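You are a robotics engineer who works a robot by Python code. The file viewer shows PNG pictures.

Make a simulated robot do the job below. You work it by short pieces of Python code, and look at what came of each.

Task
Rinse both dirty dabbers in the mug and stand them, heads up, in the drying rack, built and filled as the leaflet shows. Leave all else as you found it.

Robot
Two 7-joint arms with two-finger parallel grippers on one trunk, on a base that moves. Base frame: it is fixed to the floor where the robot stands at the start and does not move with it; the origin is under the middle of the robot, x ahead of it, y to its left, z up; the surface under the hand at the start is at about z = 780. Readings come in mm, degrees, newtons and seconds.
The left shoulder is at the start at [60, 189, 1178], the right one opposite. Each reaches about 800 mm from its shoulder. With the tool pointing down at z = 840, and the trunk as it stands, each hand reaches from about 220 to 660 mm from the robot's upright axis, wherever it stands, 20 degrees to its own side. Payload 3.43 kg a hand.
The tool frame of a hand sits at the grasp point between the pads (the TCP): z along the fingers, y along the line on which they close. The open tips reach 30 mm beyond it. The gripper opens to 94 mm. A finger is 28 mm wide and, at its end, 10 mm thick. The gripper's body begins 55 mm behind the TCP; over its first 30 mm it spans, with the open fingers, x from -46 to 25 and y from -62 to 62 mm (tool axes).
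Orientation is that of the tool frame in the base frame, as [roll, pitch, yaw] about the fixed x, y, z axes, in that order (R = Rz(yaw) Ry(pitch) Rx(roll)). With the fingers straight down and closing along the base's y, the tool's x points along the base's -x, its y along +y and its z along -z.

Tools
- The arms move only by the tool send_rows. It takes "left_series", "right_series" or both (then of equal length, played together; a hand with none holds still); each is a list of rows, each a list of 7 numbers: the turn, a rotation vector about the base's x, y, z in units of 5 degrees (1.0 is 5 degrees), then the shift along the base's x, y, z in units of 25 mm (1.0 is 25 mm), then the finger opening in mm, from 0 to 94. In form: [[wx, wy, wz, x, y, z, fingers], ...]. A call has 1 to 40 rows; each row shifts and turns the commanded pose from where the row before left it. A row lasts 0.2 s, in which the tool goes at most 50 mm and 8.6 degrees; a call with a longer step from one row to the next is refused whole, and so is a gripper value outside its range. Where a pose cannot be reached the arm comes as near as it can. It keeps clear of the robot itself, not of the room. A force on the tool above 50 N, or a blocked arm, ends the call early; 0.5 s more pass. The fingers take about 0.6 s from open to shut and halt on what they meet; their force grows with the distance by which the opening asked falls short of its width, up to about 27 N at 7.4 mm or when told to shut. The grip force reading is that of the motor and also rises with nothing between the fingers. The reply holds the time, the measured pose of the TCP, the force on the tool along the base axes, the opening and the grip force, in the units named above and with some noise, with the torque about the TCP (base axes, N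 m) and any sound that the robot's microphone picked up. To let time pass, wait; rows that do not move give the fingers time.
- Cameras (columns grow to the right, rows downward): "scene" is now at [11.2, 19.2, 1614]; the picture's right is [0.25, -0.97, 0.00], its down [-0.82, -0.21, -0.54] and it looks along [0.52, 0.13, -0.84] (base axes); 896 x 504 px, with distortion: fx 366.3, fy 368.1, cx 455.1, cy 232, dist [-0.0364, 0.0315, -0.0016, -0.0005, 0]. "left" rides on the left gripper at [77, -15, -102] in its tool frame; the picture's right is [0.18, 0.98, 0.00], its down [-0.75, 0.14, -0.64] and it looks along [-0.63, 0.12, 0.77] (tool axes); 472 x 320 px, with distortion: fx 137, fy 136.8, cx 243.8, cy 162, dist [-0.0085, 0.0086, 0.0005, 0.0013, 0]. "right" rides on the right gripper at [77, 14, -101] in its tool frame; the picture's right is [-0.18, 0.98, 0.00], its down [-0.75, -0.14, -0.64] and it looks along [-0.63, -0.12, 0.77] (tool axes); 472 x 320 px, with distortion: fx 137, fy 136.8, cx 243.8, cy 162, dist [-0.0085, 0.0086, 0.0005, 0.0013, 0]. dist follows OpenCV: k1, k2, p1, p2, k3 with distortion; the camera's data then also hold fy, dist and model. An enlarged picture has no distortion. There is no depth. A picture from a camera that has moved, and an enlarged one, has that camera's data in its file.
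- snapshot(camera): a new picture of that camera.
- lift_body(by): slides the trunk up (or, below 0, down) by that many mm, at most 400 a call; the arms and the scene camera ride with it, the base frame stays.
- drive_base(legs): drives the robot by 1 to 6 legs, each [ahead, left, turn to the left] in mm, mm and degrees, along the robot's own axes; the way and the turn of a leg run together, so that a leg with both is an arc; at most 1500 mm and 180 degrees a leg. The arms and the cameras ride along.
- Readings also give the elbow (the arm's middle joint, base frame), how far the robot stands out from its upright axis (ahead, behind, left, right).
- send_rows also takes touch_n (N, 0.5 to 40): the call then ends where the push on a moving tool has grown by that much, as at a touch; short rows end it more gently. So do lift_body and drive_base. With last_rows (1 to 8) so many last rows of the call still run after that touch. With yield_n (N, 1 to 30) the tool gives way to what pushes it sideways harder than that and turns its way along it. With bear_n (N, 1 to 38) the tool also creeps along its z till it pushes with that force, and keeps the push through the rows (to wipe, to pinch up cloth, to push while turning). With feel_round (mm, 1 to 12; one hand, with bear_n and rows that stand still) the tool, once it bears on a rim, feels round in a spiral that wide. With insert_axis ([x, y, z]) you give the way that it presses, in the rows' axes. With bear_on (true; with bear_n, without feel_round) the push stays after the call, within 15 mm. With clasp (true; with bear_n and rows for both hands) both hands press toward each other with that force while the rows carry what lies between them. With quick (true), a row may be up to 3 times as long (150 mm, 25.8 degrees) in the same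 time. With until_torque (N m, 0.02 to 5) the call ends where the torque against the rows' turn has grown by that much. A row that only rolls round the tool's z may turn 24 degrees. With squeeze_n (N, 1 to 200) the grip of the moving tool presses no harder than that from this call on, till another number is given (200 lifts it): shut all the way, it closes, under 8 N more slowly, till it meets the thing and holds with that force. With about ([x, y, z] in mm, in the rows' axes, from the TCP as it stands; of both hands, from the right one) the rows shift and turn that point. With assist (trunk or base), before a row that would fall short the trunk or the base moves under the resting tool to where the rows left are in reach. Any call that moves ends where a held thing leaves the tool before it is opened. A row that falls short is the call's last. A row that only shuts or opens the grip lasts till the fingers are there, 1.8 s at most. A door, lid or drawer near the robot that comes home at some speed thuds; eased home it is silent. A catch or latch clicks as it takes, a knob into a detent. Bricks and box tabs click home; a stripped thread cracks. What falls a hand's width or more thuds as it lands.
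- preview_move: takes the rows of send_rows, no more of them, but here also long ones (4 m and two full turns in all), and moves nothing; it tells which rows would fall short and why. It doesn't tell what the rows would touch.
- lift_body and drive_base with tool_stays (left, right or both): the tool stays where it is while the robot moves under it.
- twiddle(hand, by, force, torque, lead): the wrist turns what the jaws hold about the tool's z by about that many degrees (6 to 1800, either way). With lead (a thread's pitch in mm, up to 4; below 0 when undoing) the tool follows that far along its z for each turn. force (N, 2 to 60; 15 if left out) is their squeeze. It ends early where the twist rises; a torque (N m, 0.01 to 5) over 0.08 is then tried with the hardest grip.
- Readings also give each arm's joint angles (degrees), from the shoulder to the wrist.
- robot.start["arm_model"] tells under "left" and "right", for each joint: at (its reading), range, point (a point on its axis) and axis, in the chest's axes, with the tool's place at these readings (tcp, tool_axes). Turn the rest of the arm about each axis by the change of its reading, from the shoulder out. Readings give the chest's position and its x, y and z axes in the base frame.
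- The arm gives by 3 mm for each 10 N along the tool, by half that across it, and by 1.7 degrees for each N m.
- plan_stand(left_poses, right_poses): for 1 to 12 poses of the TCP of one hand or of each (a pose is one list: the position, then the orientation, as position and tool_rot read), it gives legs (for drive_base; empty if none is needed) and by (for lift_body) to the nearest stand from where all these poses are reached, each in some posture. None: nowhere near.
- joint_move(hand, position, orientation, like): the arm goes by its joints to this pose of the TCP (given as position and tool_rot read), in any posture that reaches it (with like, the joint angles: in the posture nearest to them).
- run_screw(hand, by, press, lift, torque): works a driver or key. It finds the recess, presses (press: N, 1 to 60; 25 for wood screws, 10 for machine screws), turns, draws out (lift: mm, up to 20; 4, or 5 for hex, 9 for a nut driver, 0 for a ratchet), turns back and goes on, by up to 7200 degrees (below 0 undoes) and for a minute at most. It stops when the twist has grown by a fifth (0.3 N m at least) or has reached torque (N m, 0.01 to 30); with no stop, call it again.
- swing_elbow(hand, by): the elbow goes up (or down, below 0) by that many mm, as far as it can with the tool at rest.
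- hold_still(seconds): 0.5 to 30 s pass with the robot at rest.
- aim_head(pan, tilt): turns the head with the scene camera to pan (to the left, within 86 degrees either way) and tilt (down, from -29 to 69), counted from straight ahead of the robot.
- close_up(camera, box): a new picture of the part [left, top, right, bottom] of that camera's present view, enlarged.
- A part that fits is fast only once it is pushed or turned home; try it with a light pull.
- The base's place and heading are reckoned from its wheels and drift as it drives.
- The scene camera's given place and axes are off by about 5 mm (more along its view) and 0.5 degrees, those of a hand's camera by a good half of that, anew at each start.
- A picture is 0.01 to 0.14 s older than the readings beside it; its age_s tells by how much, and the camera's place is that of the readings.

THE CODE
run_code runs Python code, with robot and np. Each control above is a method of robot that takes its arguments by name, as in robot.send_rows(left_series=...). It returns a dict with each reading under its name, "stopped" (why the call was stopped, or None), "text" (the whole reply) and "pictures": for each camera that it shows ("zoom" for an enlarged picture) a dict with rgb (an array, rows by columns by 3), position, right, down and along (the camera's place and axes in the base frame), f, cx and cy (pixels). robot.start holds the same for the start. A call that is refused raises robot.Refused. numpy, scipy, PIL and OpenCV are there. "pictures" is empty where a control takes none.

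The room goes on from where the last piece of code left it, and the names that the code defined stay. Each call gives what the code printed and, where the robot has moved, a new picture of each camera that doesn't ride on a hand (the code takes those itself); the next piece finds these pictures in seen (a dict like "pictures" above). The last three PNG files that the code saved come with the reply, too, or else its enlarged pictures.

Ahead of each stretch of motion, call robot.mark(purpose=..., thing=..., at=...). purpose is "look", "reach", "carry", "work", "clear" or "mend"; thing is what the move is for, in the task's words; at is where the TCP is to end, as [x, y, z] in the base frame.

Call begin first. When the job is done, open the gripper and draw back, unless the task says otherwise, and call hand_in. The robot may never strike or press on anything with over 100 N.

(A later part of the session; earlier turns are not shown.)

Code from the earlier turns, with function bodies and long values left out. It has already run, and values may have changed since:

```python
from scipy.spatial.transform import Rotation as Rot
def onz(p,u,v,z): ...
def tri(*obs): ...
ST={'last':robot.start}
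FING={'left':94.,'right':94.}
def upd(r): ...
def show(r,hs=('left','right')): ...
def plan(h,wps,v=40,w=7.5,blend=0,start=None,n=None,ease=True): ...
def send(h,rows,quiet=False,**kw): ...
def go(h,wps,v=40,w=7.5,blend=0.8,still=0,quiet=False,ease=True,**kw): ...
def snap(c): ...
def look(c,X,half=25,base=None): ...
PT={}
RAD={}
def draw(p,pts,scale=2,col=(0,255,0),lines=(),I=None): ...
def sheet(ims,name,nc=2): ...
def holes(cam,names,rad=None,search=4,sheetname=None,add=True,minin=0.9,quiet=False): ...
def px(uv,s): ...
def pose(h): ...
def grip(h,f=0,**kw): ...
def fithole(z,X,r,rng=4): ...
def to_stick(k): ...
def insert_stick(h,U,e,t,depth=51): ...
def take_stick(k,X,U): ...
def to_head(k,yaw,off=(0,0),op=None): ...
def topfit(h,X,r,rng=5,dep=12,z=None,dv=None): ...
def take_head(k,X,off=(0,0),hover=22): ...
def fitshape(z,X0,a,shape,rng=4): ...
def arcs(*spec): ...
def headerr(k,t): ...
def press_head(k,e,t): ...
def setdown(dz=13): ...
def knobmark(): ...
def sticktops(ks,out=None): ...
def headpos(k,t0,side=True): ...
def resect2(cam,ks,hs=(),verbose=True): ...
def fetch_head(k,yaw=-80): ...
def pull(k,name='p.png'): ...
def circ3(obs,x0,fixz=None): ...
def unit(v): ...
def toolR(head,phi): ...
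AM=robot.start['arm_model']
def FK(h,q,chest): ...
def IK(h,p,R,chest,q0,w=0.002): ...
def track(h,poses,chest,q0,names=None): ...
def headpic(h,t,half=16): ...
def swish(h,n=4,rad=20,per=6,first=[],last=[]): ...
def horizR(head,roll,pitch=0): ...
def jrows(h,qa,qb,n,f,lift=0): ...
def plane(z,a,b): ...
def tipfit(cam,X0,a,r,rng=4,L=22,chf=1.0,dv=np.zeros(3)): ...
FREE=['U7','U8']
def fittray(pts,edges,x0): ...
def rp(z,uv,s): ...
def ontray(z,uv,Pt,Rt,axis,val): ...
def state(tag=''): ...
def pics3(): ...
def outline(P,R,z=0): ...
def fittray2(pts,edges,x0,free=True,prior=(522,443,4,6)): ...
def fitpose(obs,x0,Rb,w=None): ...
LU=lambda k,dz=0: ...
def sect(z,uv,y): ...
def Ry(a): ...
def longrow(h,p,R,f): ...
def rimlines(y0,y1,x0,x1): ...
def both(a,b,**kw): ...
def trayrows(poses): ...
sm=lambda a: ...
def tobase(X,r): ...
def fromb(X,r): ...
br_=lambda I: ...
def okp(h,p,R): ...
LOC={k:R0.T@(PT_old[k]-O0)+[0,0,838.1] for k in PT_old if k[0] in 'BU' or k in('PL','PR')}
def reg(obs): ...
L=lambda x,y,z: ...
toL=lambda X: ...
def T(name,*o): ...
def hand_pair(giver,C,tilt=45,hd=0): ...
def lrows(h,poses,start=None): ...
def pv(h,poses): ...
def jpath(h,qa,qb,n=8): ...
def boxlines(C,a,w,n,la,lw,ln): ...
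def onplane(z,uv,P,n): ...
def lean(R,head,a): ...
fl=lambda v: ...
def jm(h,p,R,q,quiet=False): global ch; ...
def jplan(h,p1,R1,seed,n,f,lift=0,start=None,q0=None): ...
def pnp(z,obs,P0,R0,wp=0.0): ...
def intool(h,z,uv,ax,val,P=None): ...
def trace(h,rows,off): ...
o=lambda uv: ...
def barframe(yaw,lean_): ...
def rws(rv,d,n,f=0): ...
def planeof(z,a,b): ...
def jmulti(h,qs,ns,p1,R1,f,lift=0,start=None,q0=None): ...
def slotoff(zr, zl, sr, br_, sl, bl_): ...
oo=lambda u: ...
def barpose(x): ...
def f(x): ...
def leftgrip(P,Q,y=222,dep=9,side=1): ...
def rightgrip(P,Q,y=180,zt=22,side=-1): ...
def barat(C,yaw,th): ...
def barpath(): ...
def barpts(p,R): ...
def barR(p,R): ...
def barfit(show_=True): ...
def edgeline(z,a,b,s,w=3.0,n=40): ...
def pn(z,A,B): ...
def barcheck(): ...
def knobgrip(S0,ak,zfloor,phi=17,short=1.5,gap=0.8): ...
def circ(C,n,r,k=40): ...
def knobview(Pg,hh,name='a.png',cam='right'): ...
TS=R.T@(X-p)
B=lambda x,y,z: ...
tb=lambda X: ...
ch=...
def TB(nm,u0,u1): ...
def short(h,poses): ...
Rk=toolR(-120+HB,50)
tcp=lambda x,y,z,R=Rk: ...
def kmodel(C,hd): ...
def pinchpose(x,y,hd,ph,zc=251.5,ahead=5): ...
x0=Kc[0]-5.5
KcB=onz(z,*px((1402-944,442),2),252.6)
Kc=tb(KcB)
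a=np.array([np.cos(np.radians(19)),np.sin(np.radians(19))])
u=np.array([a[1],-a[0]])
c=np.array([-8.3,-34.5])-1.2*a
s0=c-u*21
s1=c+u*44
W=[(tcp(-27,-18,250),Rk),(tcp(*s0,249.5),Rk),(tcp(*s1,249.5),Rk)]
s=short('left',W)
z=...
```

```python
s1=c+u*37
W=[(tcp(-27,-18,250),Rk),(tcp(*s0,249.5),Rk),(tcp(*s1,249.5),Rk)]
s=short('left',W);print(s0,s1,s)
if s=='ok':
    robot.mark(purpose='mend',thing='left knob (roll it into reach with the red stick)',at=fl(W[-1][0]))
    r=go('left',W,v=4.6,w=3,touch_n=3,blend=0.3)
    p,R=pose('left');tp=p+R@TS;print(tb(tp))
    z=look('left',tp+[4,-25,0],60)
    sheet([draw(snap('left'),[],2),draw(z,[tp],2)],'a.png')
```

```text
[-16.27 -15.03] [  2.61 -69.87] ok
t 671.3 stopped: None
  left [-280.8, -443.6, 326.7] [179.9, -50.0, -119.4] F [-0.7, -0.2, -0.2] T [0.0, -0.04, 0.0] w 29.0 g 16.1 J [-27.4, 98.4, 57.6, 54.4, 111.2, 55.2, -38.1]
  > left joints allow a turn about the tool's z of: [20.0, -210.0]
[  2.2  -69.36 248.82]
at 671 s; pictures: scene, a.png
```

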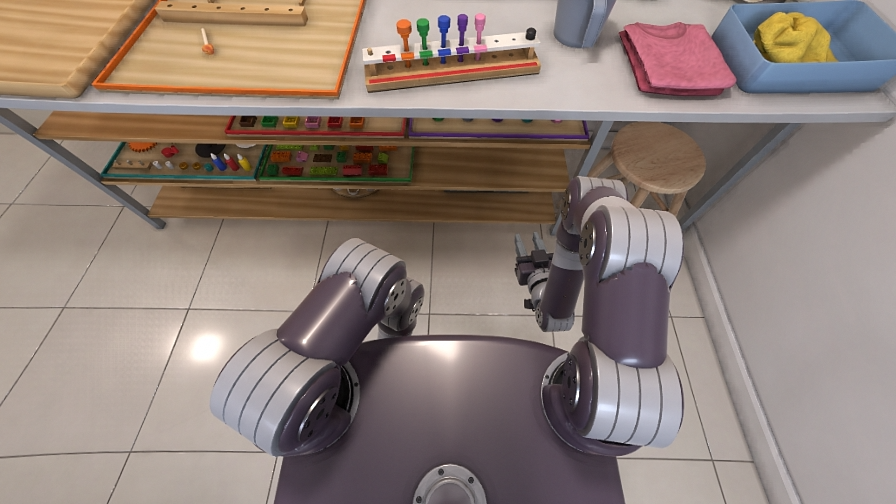

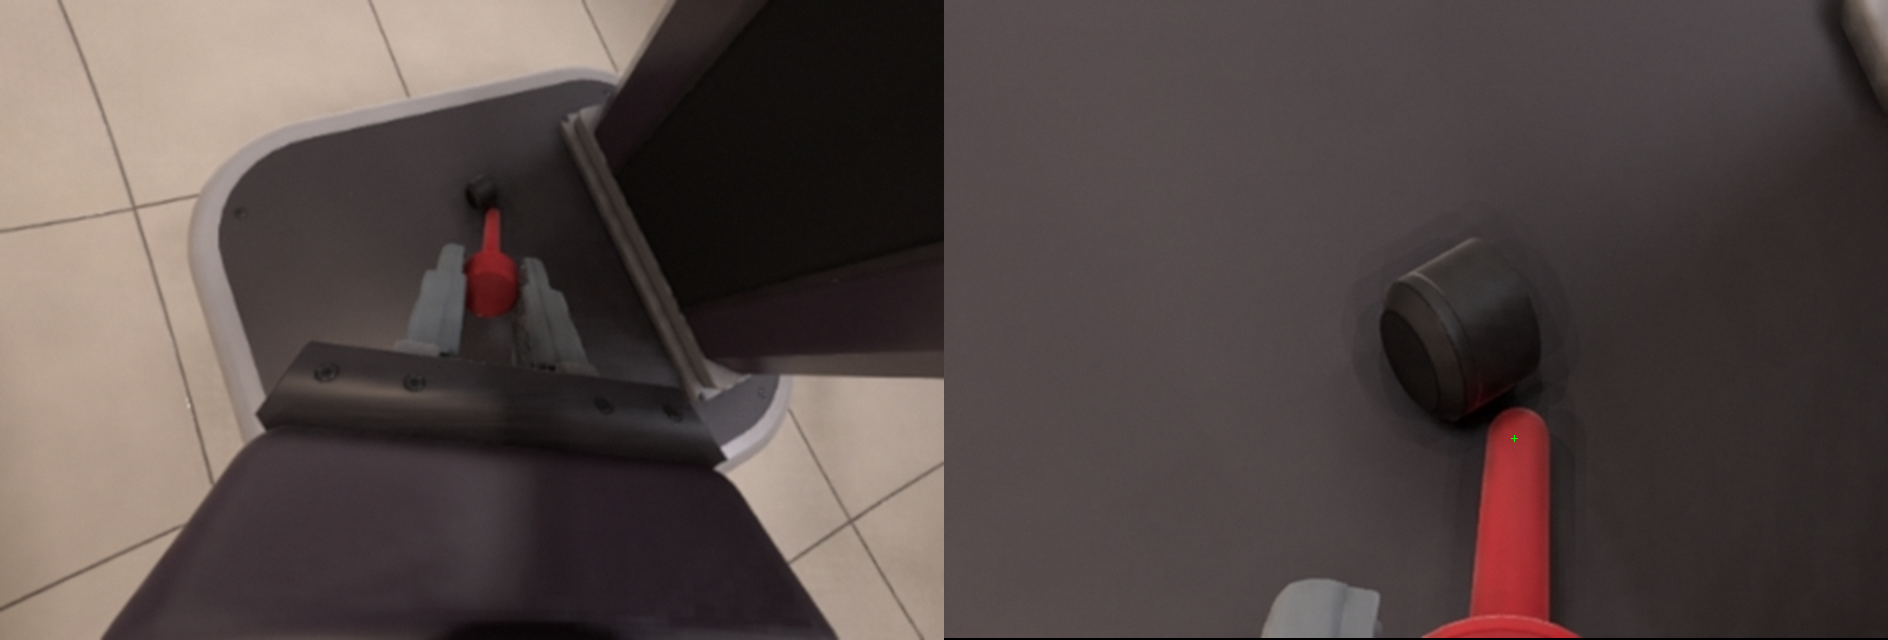

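```python
KcB=onz(z,*px((1460-944,330),2),252.6);Kc=tb(KcB);print(Kc);zL=z
sheet([draw(z,[],2,lines=kmodel(KcB,h)) for h in (12,17)],'a.png')
ch_=ST['last']['chest position'];print(ch, ch_)
WL=[(tcp(12,-45,285),Rk),(B(170,170,470),toolR(-110,35)),(B(330,280,660),toolR(-80,0))]
rowsL=plan('left',WL,v=38,w=7,blend=1.0);print(len(rowsL))
print(robot.preview_move(left_series=rowsL)['text'][:700])
pP,RP=pinchpose(Kc[0],Kc[1],105,45)
pre=pP-RP[:,2]*55+[0,0,15]
rowsR=jplan('right',pre,RP,[40,108,54,45,55,25,-30],22,44)
print(robot.preview_move(right_series=rowsR)['text'][:700])
```

```text
[  4.67 -87.77 252.6 ]
[-335.7 -457.4  891.4] [-334.0, -458.2, 891.7]
16
every row is in reach
right to [90.0, 87.0, 74.0, 46.0, -33.0, 20.0, 21.0] err 0.0 max step 35 6.8 min z 308
every row is in reach
at 671 s; pictures: scene, a.png
```

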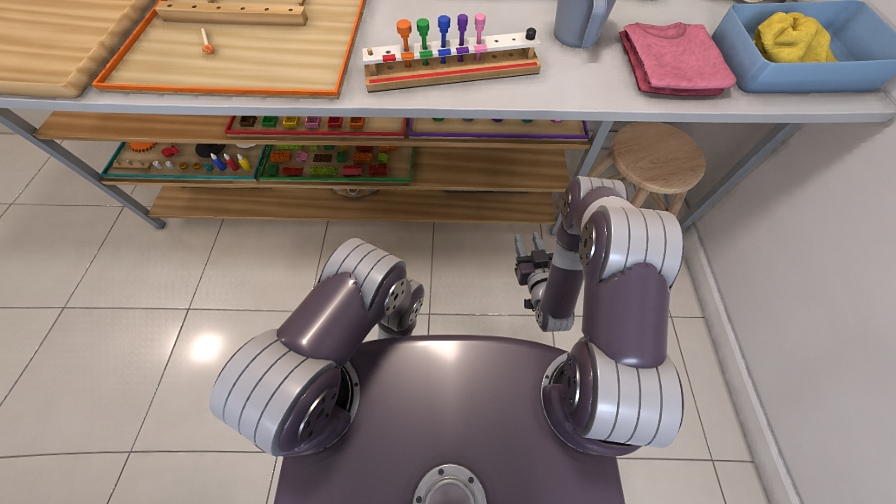

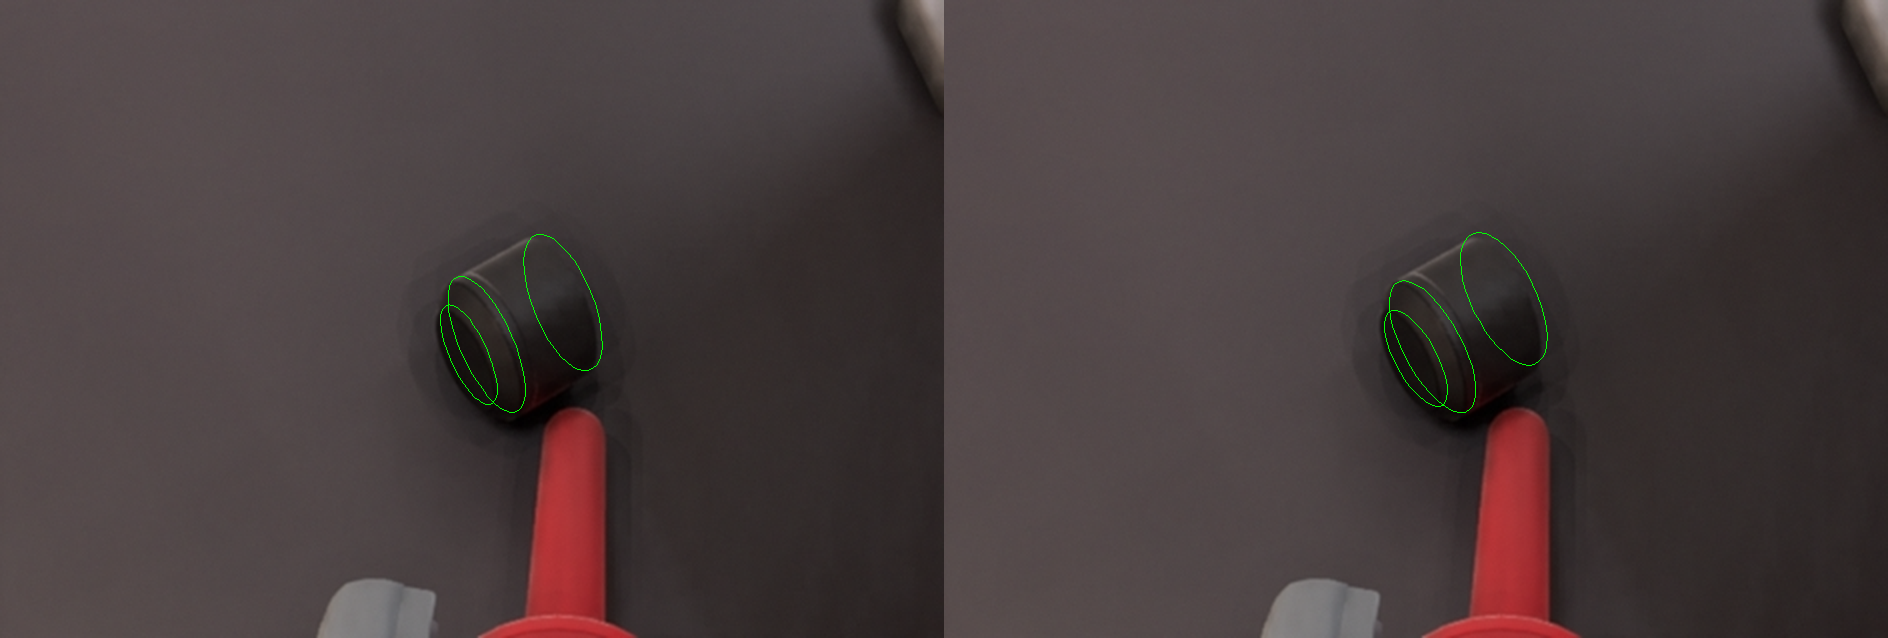

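```python
def traceB(h,rows,off=(0,0,0)):
    p,R=pose(h)
    for r_ in rows:
        p=p+np.array(r_[3:6])*25;R=Rot.from_rotvec(np.radians(np.array(r_[:3])*5)).as_matrix()@R;print(np.round(tb(p+R@np.array(off,float))),end=' ')
    print()
traceB('right',rowsR,(-14,0,30));traceB('left',rowsL,TS)
fin=plan('right',[(pP+[0,0,8],RP,44),(pP,RP,44)],v=10,start=(pre,RP))
rowsL2=plan('left',WL,v=38,w=7,blend=1.0,n=18)
rowsL2+= [[0]*6+[rowsL2[-1][6]]]*(22-18)
print(robot.preview_move(right_series=rowsR+fin,left_series=rowsL2+[rowsL2[-1]]*len(fin))['text'][:700])
print(FING)
```

```text
[ 455. -198.  525.] [ 443. -219.  496.] [ 427. -238.  468.] [ 408. -255.  441.] [ 386. -270.  416.] [ 362. -281.  392.] [ 336. -290.  371.] [ 309. -295.  351.] [ 281. -298.  333.] [ 252. -297.  318.] [ 223. -292.  305.] [ 195. -285.  294.] [ 167. -275.  286.] [ 141. -262.  280.] [ 116. -247.  276.] [  93. -230.  276.] [  72. -210.  277.] [  54. -190.  281.] [  38. -169.  287.] [  25. -147.  295.] [  18. -132.  302.] [  15. -125.  305.] 
[  6. -60. 263.] [ 20. -38. 287.] [ 41. -13. 303.] [ 64.  13. 318.] [ 87.  39. 333.] [110.  66. 349.] [133.  91. 365.] [158. 115. 383.] [184. 137. 402.] [209. 160. 423.] [234. 182. 444.] [258. 206. 466.] [282. 230. 489.] [305. 254. 513.] [321. 271. 530.] [328. 278. 537.] 
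every row is in reach
{'left': 0.0, 'right': 36.0}
at 671 s; pictures: scene
```

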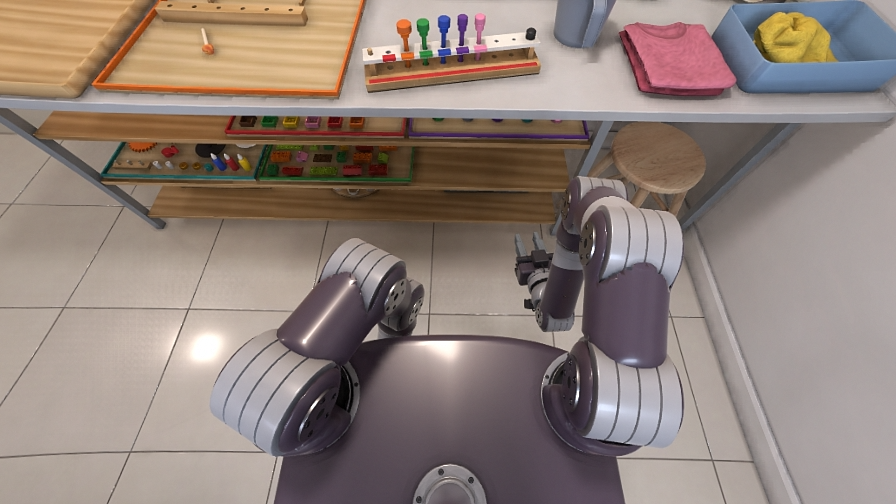

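```python
rowsR=jplan('right',pre,RP,[40,108,54,45,55,25,-30],22,44,lift=45)
t=robot.preview_move(right_series=rowsR+fin,left_series=rowsL2+[rowsL2[-1]]*len(fin))['text'];print(t[:300])
if 'every row' in t:
    robot.mark(purpose='mend',thing='left knob (reach for it on the deck)',at=fl(pre))
    r=both(rowsL2,rowsR)
    zR=look('right',KcB,40)
    sheet([draw(snap('right'),[KcB],2),draw(zR,[],2,lines=kmodel(KcB,13))],'a.png')
```

```text
right to [90.0, 87.0, 74.0, 46.0, -33.0, 20.0, 21.0] err 0.0 max step 30 6.8 min z 333
every row is in reach
t 677.0 stopped: None
  left [-5.9, -171.2, 660.4] [179.7, 0.0, -80.1] F [-0.9, 0.0, 0.0] T [-0.03, 0.01, 0.02] w 29.0 g 16.2 J [19.4, 42.5, -13.7, 142.5, -0.3, 8.8, 80.4]
  right [-314.3, -594.0, 337.7] [-179.9, -45.2, 105.7] F [0.5, 0.9, -0.2] T [0.02, -0.02, 0.0] w 43.6 g 0.1 J [90.6, 122.8, -4.0, 106.9, 81.7, -11.2, -92.8]
  > left joints allow a turn about the tool's z of: [250.0, -90.0]
  > right joints allow a turn about the tool's z of: [340.0, -80.0]
at 677 s; pictures: scene, a.png
```

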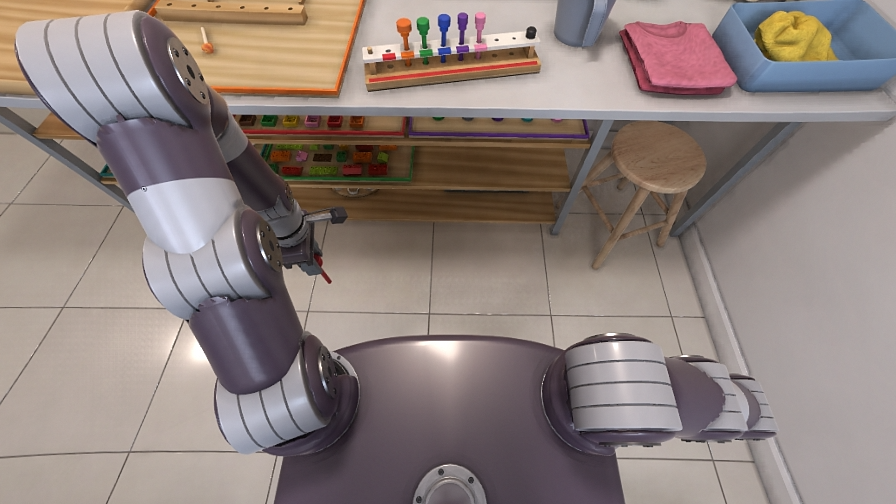

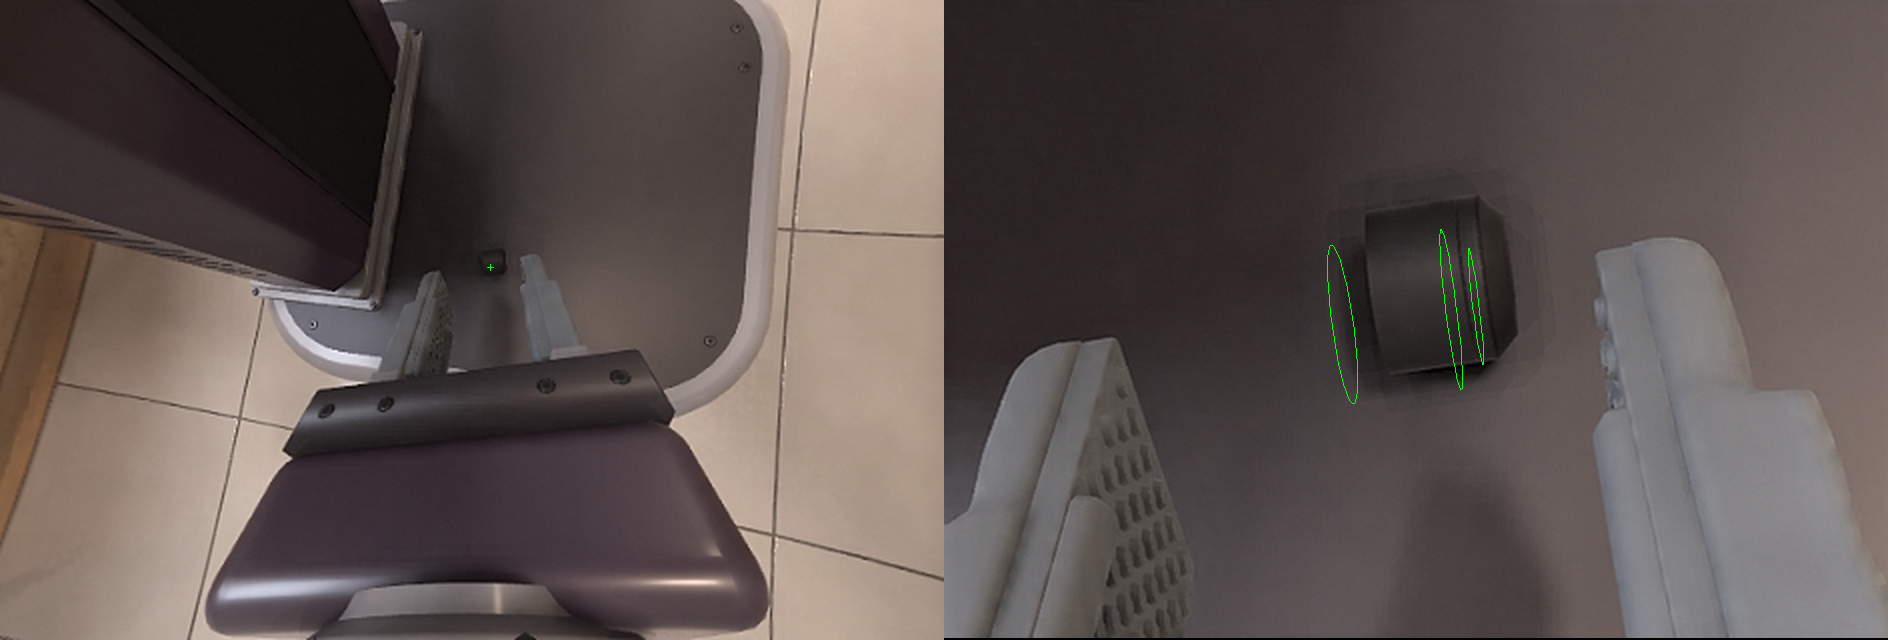

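```python
r=ST['last'];print(r['right_elbow'] if 'right_elbow' in r else [k for k in r if 'elbow' in k], r['stands out'])
ss_=snap('scene');print(onz(ss_,760,440,0),onz(ss_,700,280,0),onz(ss_,790,440,90))
X,e=tri((zL,*px((1460-944,330),2)),(zR,*px((1442-944,285),2)));print(tb(X),e)
X2=onz(zR,*px((1442-944,285),2),X[2]);print(tb(X2))
sheet([draw(zR,[],2,lines=kmodel(X,h)) for h in (10,14)],'a.png')
```

```text
[-277.5, -903.9, 694.6] [384.0, 248.0, 333.0, 511.0]
[ -312.25 -1436.27     0.  ] [  230.27 -1428.27     0.  ] [ -310.49 -1455.88    90.  ]
[  8.22 -84.42 258.35] [1.3, 1.3]
[  9.49 -84.82 258.35]
at 677 s; pictures: a.png
```

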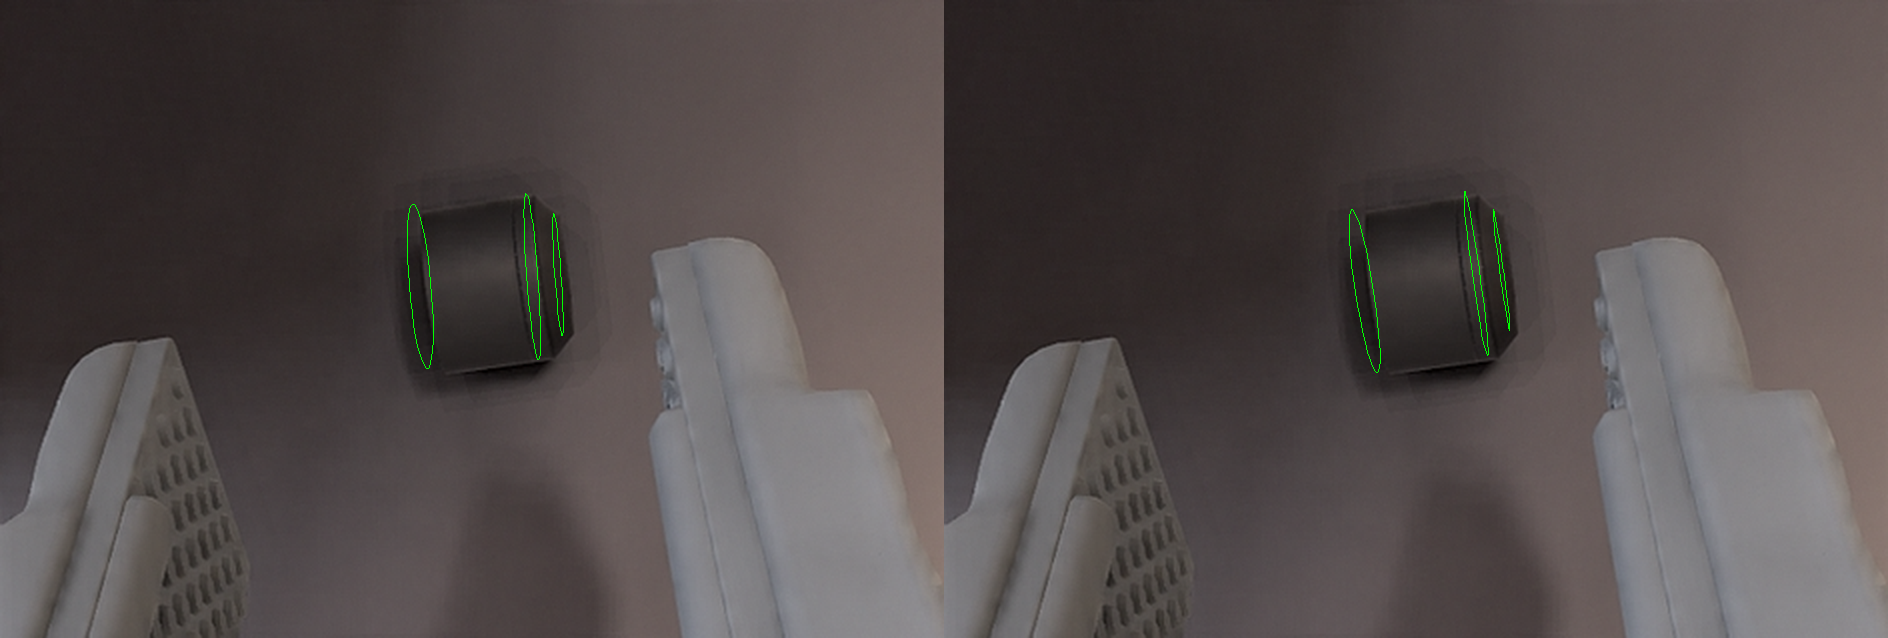

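```python
pP,RP=pinchpose(9.5,-84.8,103,45,zc=252)
W=[(pP+[0,0,14]-RP[:,2]*8,RP,38),(pP,RP,36)]
rows=plan('right',W,v=12);t=robot.preview_move(right_series=rows)['text'];print(t[:300])
if 'every row' in t:
    robot.mark(purpose='mend',thing='left knob (pinch it)',at=fl(pP))
    r=send('right',rows,touch_n=3)
    zR=look('right',X2,30);p,R=pose('right');print(tb(p+R@[-14,0,30]),R.T@(X2-p))
    sheet([draw(snap('right'),[X2],2),draw(zR,[],2,lines=kmodel(X2,13))],'a.png')
```

```text
every row is in reach
t 680.3 stopped: None
  right [-321.2, -551.1, 282.9] [-179.8, -45.0, 103.4] F [0.6, -0.1, 0.6] T [0.01, -0.01, -0.02] w 37.0 g 0.1 J [105.4, 135.1, -4.6, 93.7, 82.0, -20.0, -102.4]
  > right joints allow a turn about the tool's z of: [10.0, -10.0]
[ 11.3  -82.14 252.08] [-11.13  -2.38  24.01]
at 680 s; pictures: scene, a.png
```

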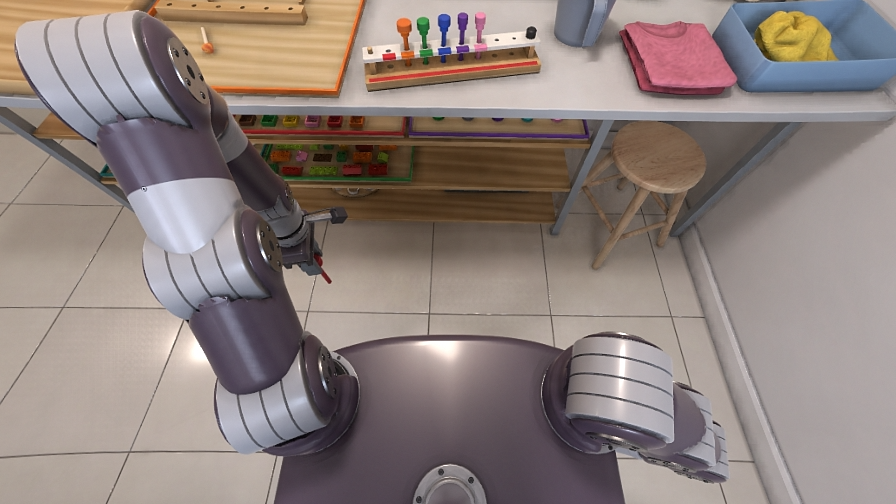

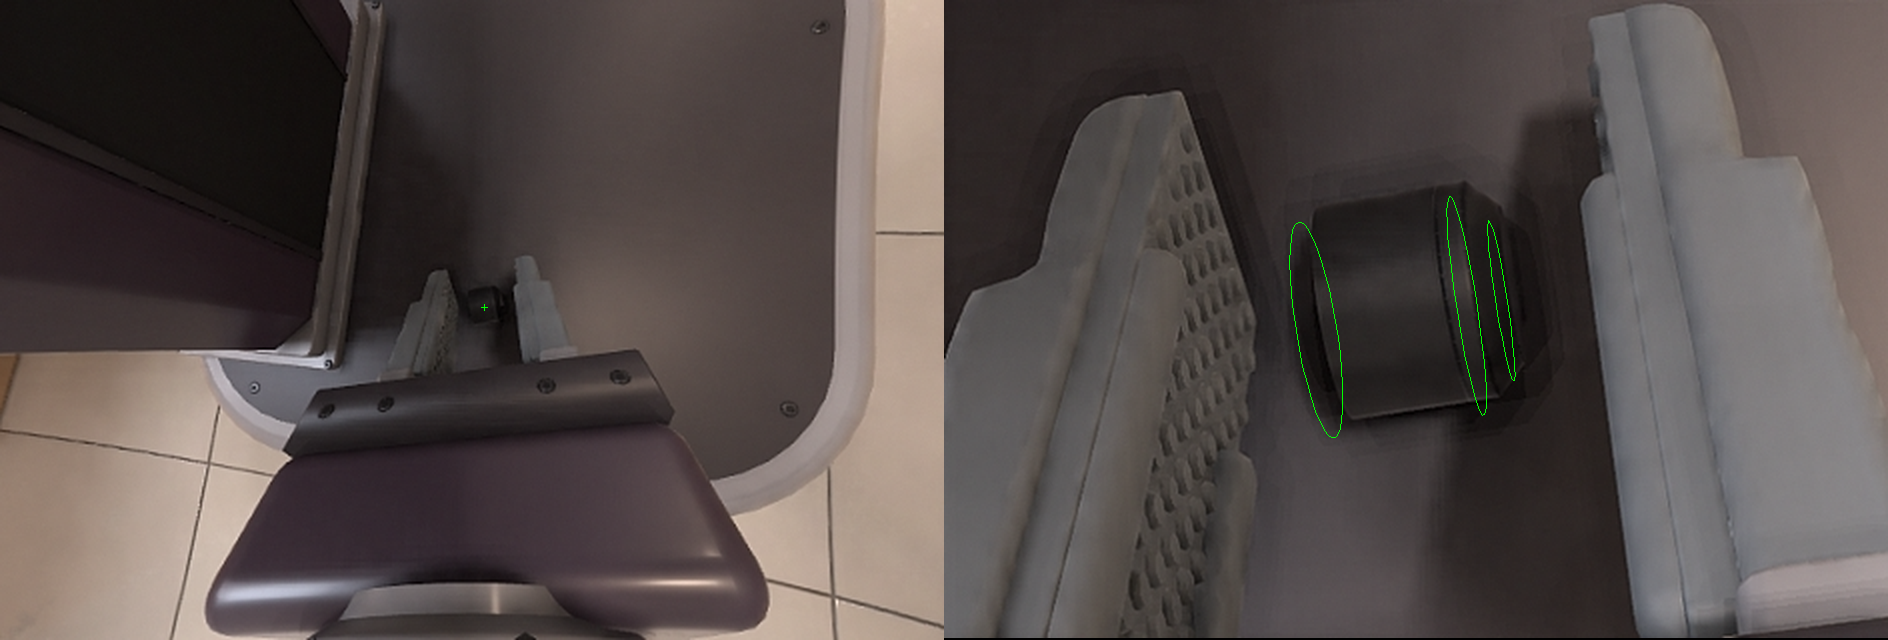

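```python
robot.mark(purpose='mend',thing='left knob (pinch and lift it)',at=fl(pre))
r=grip('right',0,squeeze_n=16)
if 13<r['right_width']<22:
    r=go('right',[(pP+[0,0,22]-RP[:,2]*10,RP),(pre+[0,0,10],RP)],v=16)
p,R=pose('right');zR=look('right',p+R@[-10,0,24],30)
sheet([draw(snap('right'),[],2),draw(zR,[],2)],'a.png')
```

```text
t 681.7 stopped: None
  right [-321.5, -551.4, 283.2] [-179.9, -45.1, 103.3] F [0.0, -0.3, 0.4] T [-0.03, 0.04, 0.0] w 17.5 g 15.9 J [105.8, 135.0, -4.6, 93.7, 82.0, -20.2, -102.6]
  > right joints allow a turn about the tool's z of: [10.0, -10.0]
t 683.4 stopped: None
  right [-316.1, -592.9, 345.9] [179.8, -44.7, 103.6] F [-0.5, -0.4, 0.3] T [0.01, -0.05, -0.03] w 17.5 g 16.1 J [96.1, 119.5, -0.6, 107.7, 75.8, -13.6, -89.4]
  > right joints allow a turn about the tool's z of: [340.0, -80.0]
at 683 s; pictures: scene, a.png
```

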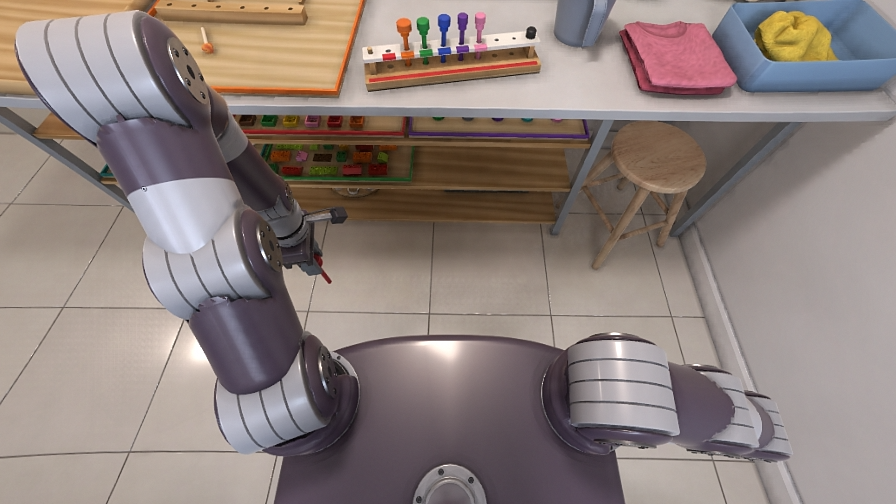

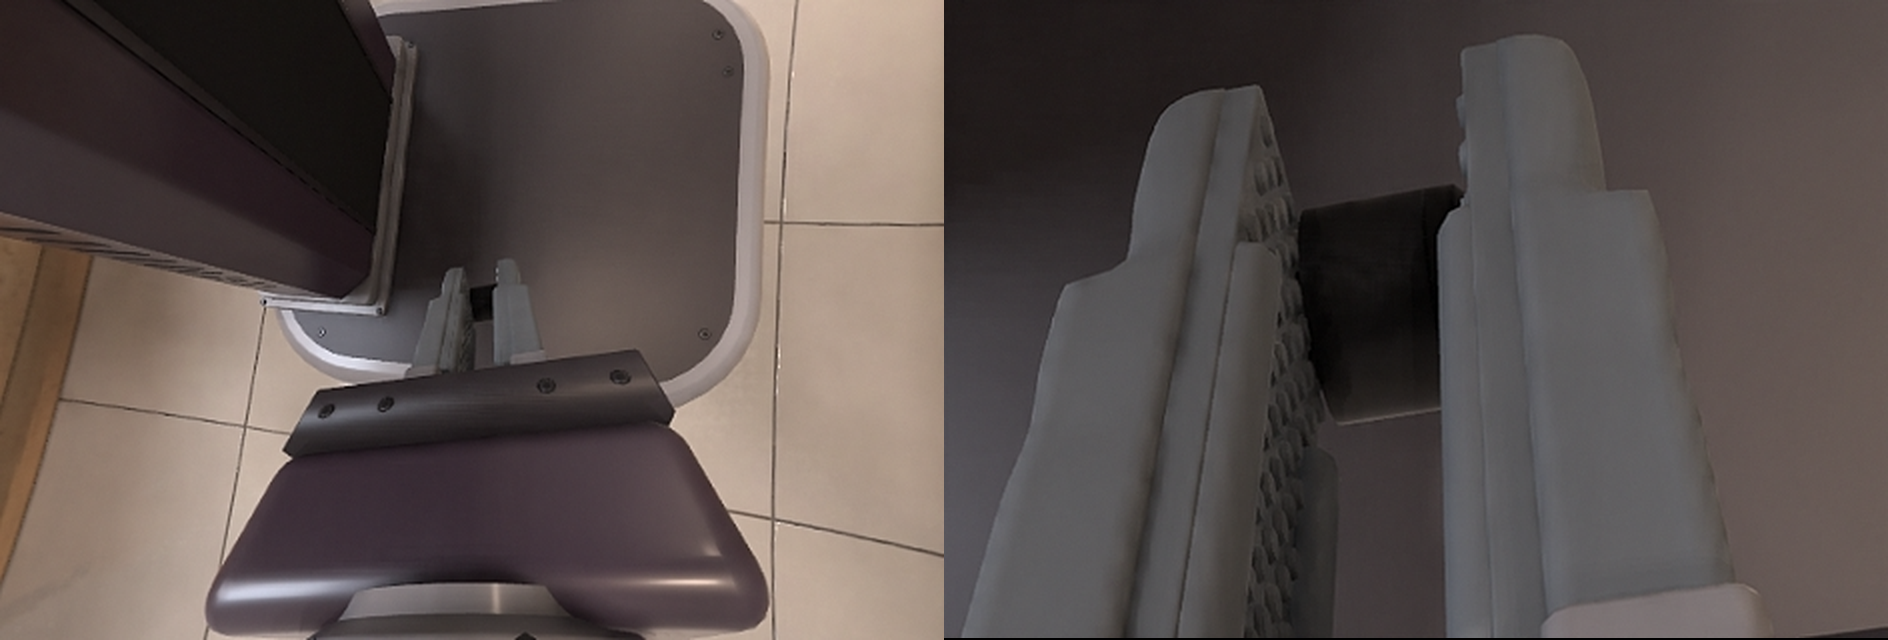

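```python
print(np.array(AM['right']['range']).tolist())
PLg=L(-0.8,355.9,839);print(PLg,PT['U8'],PT['U1'])
SK=np.array([14.9,0,28.2])
for st in [(-45,-457),(-45,-400),(-45,-340)]:
    c=np.array([st[0],st[1],1272.]);print(st)
    Rl=toolR(98,20);pl=np.array([345,-560,791])-Rl@[-10,0,24.5]
    Rm=toolR(190,-72.8);pm=PLg-Rm@SK
    q,e=IK('right',pl+[0,0,120],Rl,c,np.array([30,50,10,120,0,20,-80.]))
    q=track('right',[(pl,Rl),(pl+[0,0,40],Rl),(pl+[15,0,0],toolR(188,17)),(pl+[0,30,150],toolR(188,-20)),(pm+[0,0,50],Rm),(pm,Rm)],c,q,['lay','up','regrip','mid','above','mount'])
```

```text
[[-129.0, 129.0], [-18.0, 155.0], [-26.0, 95.0], [2.0, 147.0], [-164.0, 164.0], [-115.0, 55.0], [-172.0, 172.0]]
[ 389.83 -276.6   839.  ] [ 446.73 -590.19  838.1 ] [ 396.95 -313.78  838.1 ]
(-45, -457)
right lay [-3.0, 76.0, 12.0, 94.0, 89.0, 20.0, -4.0] err 0.0 worst 0.0
right up [-3.0, 69.0, 11.0, 100.0, 87.0, 20.0, -2.0] err 0.0 worst 0.0
right regrip [-13.0, 86.0, -3.0, 84.0, 3.0, 30.0, 3.0] err 0.0 worst 0.0
right mid [-22.0, 45.0, 16.0, 123.0, 12.0, -24.0, 2.0] err 0.0 worst 0.0
right above [-64.0, 84.0, 11.0, 80.0, 55.0, -70.0, -4.0] err 0.0 worst 0.0
right mount [-64.0, 95.0, 9.0, 69.0, 56.0, -69.0, -6.0] err 0.0 worst 0.0
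(-45, -400)
right lay [6.0, 77.0, 10.0, 94.0, 79.0, 20.0, -4.0] err 0.0 worst 0.0
right up [6.0, 70.0, 10.0, 101.0, 77.0, 20.0, -2.0] err 0.0 worst 0.0
right regrip [-6.0, 85.0, -2.0, 86.0, -2.0, 28.0, -1.0] err 0.0 worst 0.0
right mid [-11.0, 48.0, 10.0, 130.0, 2.0, -28.0, 1.0] err 0.0 worst 0.0
right above [-60.0, 84.0, 10.0, 92.0, 48.0, -77.0, 5.0] err 0.0 worst 0.0
right mount [-60.0, 94.0, 9.0, 82.0, 49.0, -76.0, 4.0] err 0.0 worst 0.0
(-45, -340)
right lay [16.0, 79.0, 7.0, 93.0, 64.0, 20.0, 2.0] err 0.0 worst 0.0
right up [16.0, 72.0, 7.0, 100.0, 62.0, 21.0, 4.0] err 0.0 worst 0.0
right regrip [3.0, 84.0, -1.0, 86.0, -7.0, 28.0, -4.0] err 0.0 worst 0.0
right mid [2.0, 47.0, 11.0, 130.0, -7.0, -29.0, -3.0] err 0.0 worst 0.0
right above [-53.0, 80.0, 18.0, 97.0, 41.0, -84.0, 11.0] err 0.0 worst 0.0
right mount [-53.0, 90.0, 17.0, 87.0, 41.0, -83.0, 10.0] err 0.0 worst 0.0
at 683 s; pictures: none, as the robot has not moved
```

```python
Rl=toolR(98,20)
rows=jplan('right',B(385,-195,570),Rl,[8,55,10,120,75,20,0],16,0,lift=20)
t=robot.preview_move(right_series=rows)['text'];print(t[:400]);traceB('right',rows,(-14,0,30))
rows2=plan('right',[(B(190,-260,430),toolR(100,35)),(B(385,-195,570),Rl)],v=36,blend=2)
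t2=robot.preview_move(right_series=rows2)['text'];print(t2[:400])
```

```text
right to [11.0, 57.0, 3.0, 115.0, 58.0, 22.0, 13.0] err 0.0 max step 44 4.6 min z 348
every row is in reach
[  16. -146.  317.] [  21. -185.  322.] [  33. -222.  331.] [  53. -255.  341.] [  78. -284.  353.] [ 108. -306.  367.] [ 141. -322.  383.] [ 177. -330.  399.] [ 214. -332.  417.] [ 251. -325.  435.] [ 286. -312.  454.] [ 318. -292.  474.] [ 346. -265.  494.] [ 368. -234.  515.] [ 381. -209.  530.] [ 385. -198.  537.] 
every row is in reach
at 683 s; pictures: scene
```

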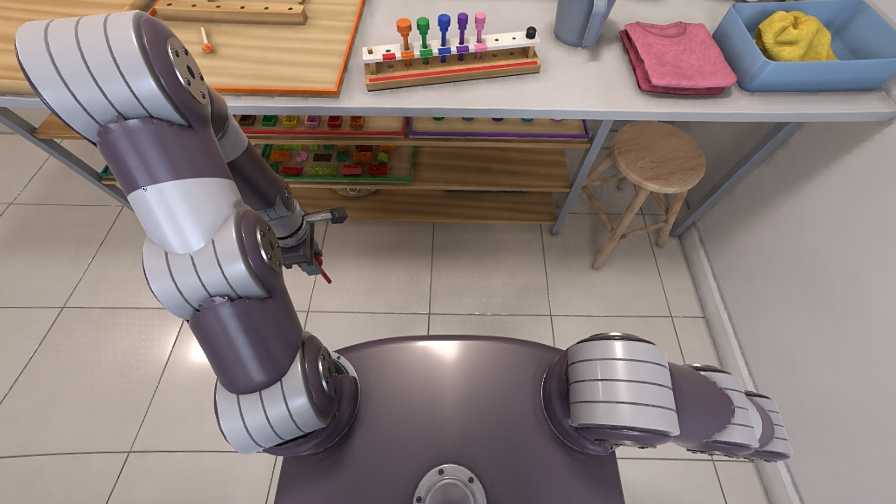

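```python
robot.mark(purpose='mend',thing='left knob (carry it back to the table)',at=fl(B(385,-195,570)))
r=send('right',rows)
if r['stopped'] is None and r['right_width']>15:
    robot.mark(purpose='mend',thing='left knob (carry it back to the table)',at=fl(B(385,-195,950)))
    r=upd(robot.lift_body(by=380));show(r);print(r['chest position'],r['stands out'])
```

```text
t 687.1 stopped: None
  right [53.5, -647.1, 569.2] [-179.6, -19.9, 97.8] F [-0.1, 0.2, -0.5] T [0.0, 0.03, 0.0] w 17.5 g 16.6 J [12.1, 64.9, -13.8, 124.3, 58.9, 22.0, 12.3]
  > right joints allow a turn about the tool's z of: [160.0, -180.0]
t 692.1 stopped: None
  left [-4.3, -170.8, 1039.8] [179.7, 0.0, -80.1] F [0.8, -0.1, -1.0] T [-0.02, 0.02, 0.0] w 29.0 g 15.7 J [19.5, 40.7, -10.0, 141.0, -0.2, 8.4, 80.1]
  right [53.5, -646.1, 947.3] [-179.6, -19.9, 97.8] F [-0.6, 0.4, 0.0] T [0.01, 0.0, 0.03] w 17.5 g 16.3 J [12.1, 64.4, -12.3, 123.7, 59.5, 21.8, 11.6]
[-334.3, -457.7, 1269.1] [445.0, 248.0, 333.0, 316.0]
at 692 s; pictures: scene
```

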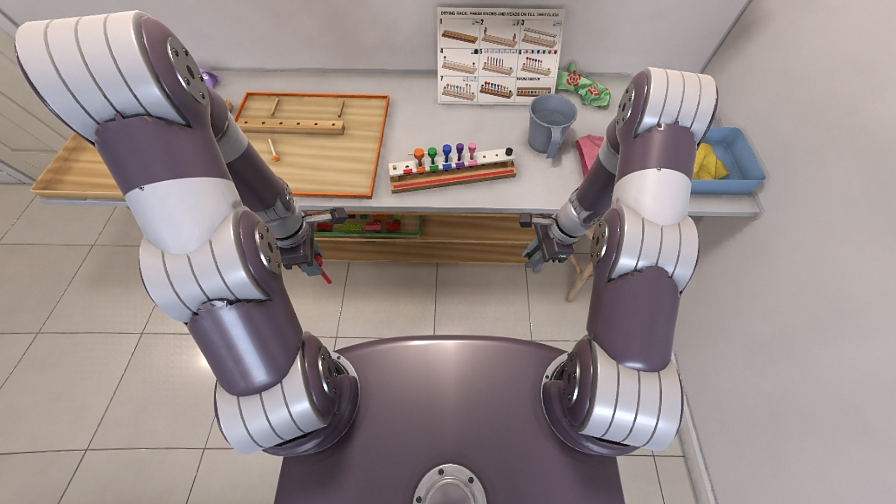

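```python
robot.mark(purpose='mend',thing='left knob (carry it back to the table)',at=[343,-570,947])
r=upd(robot.drive_base(legs=[[290,73,0]]));show(r);print(r['robot x, y, heading'],r['chest position'])
ch=np.array(r['chest position'])
print(LOC.keys(),FREE,RAD)
o=holes('scene',['U1','U7','U8','B7','B8','B1'],search=10,add=False,sheetname='b.png',minin=0.7)
zs=look('scene',L(0,180,838),200);draw(zs,[PT[k] for k in ('U1','U7','U8','PL','PR')],2).save('a.png')
```

```text
t 694.7 stopped: None
  left [272.8, -95.7, 1040.6] [179.7, 0.0, -79.9] F [-0.5, 0.2, -0.3] T [0.02, 0.01, 0.05] w 29.0 g 15.8 J [19.4, 40.7, -10.1, 140.9, -0.3, 8.6, 80.3]
  right [333.0, -570.3, 947.5] [-179.5, -20.0, 98.2] F [-1.0, -0.4, -0.5] T [0.03, -0.02, 0.01] w 17.5 g 16.2 J [12.2, 64.3, -12.3, 123.7, 59.2, 21.9, 11.8]
[-58.9, -382.3, 0.7] [-53.7, -382.2, 1270.1]
dict_keys(['B1', 'B2', 'B3', 'B4', 'B5', 'B6', 'B7', 'B8', 'PL', 'PR', 'U0', 'U1', 'U2', 'U3', 'U4', 'U5', 'U6', 'U7', 'U8', 'U9']) ['U7', 'U8'] {'B1': 7.7, 'B2': 7.7, 'B3': 7.7, 'B4': 7.7, 'B5': 7.7, 'B6': 7.7, 'B7': 6.5, 'B8': 5.8, 'T0': 5.5, 'T1': 5.9, 'T2': 5.9, 'T3': 5.9, 'T4': 5.9, 'T5': 5.9, 'T6': 5.9, 'T7': 4.7, 'T8': 4.0, 'T9': 5.5, 'U0': 5.5, 'U1': 5.9, 'U2': 5.9, 'U3': 5.9, 'U4': 5.9, 'U5': 5.9, 'U6': 5.9, 'U7': 4.7, 'U8': 4.0, 'U9': 5.5}
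  scene U1 [ 393.59 -316.31  838.1 ] d [-3.36 -2.53  0.  ] r 5.90
  scene U7 [ 436.24 -552.53  838.1 ] d [-3.43 -1.73  0.  ] r 4.71
  scene U8 [ 443.45 -591.93  838.1 ] d [-3.28 -1.74  0.  ] r 4.00
at 695 s; pictures: scene, b.png, a.png
```

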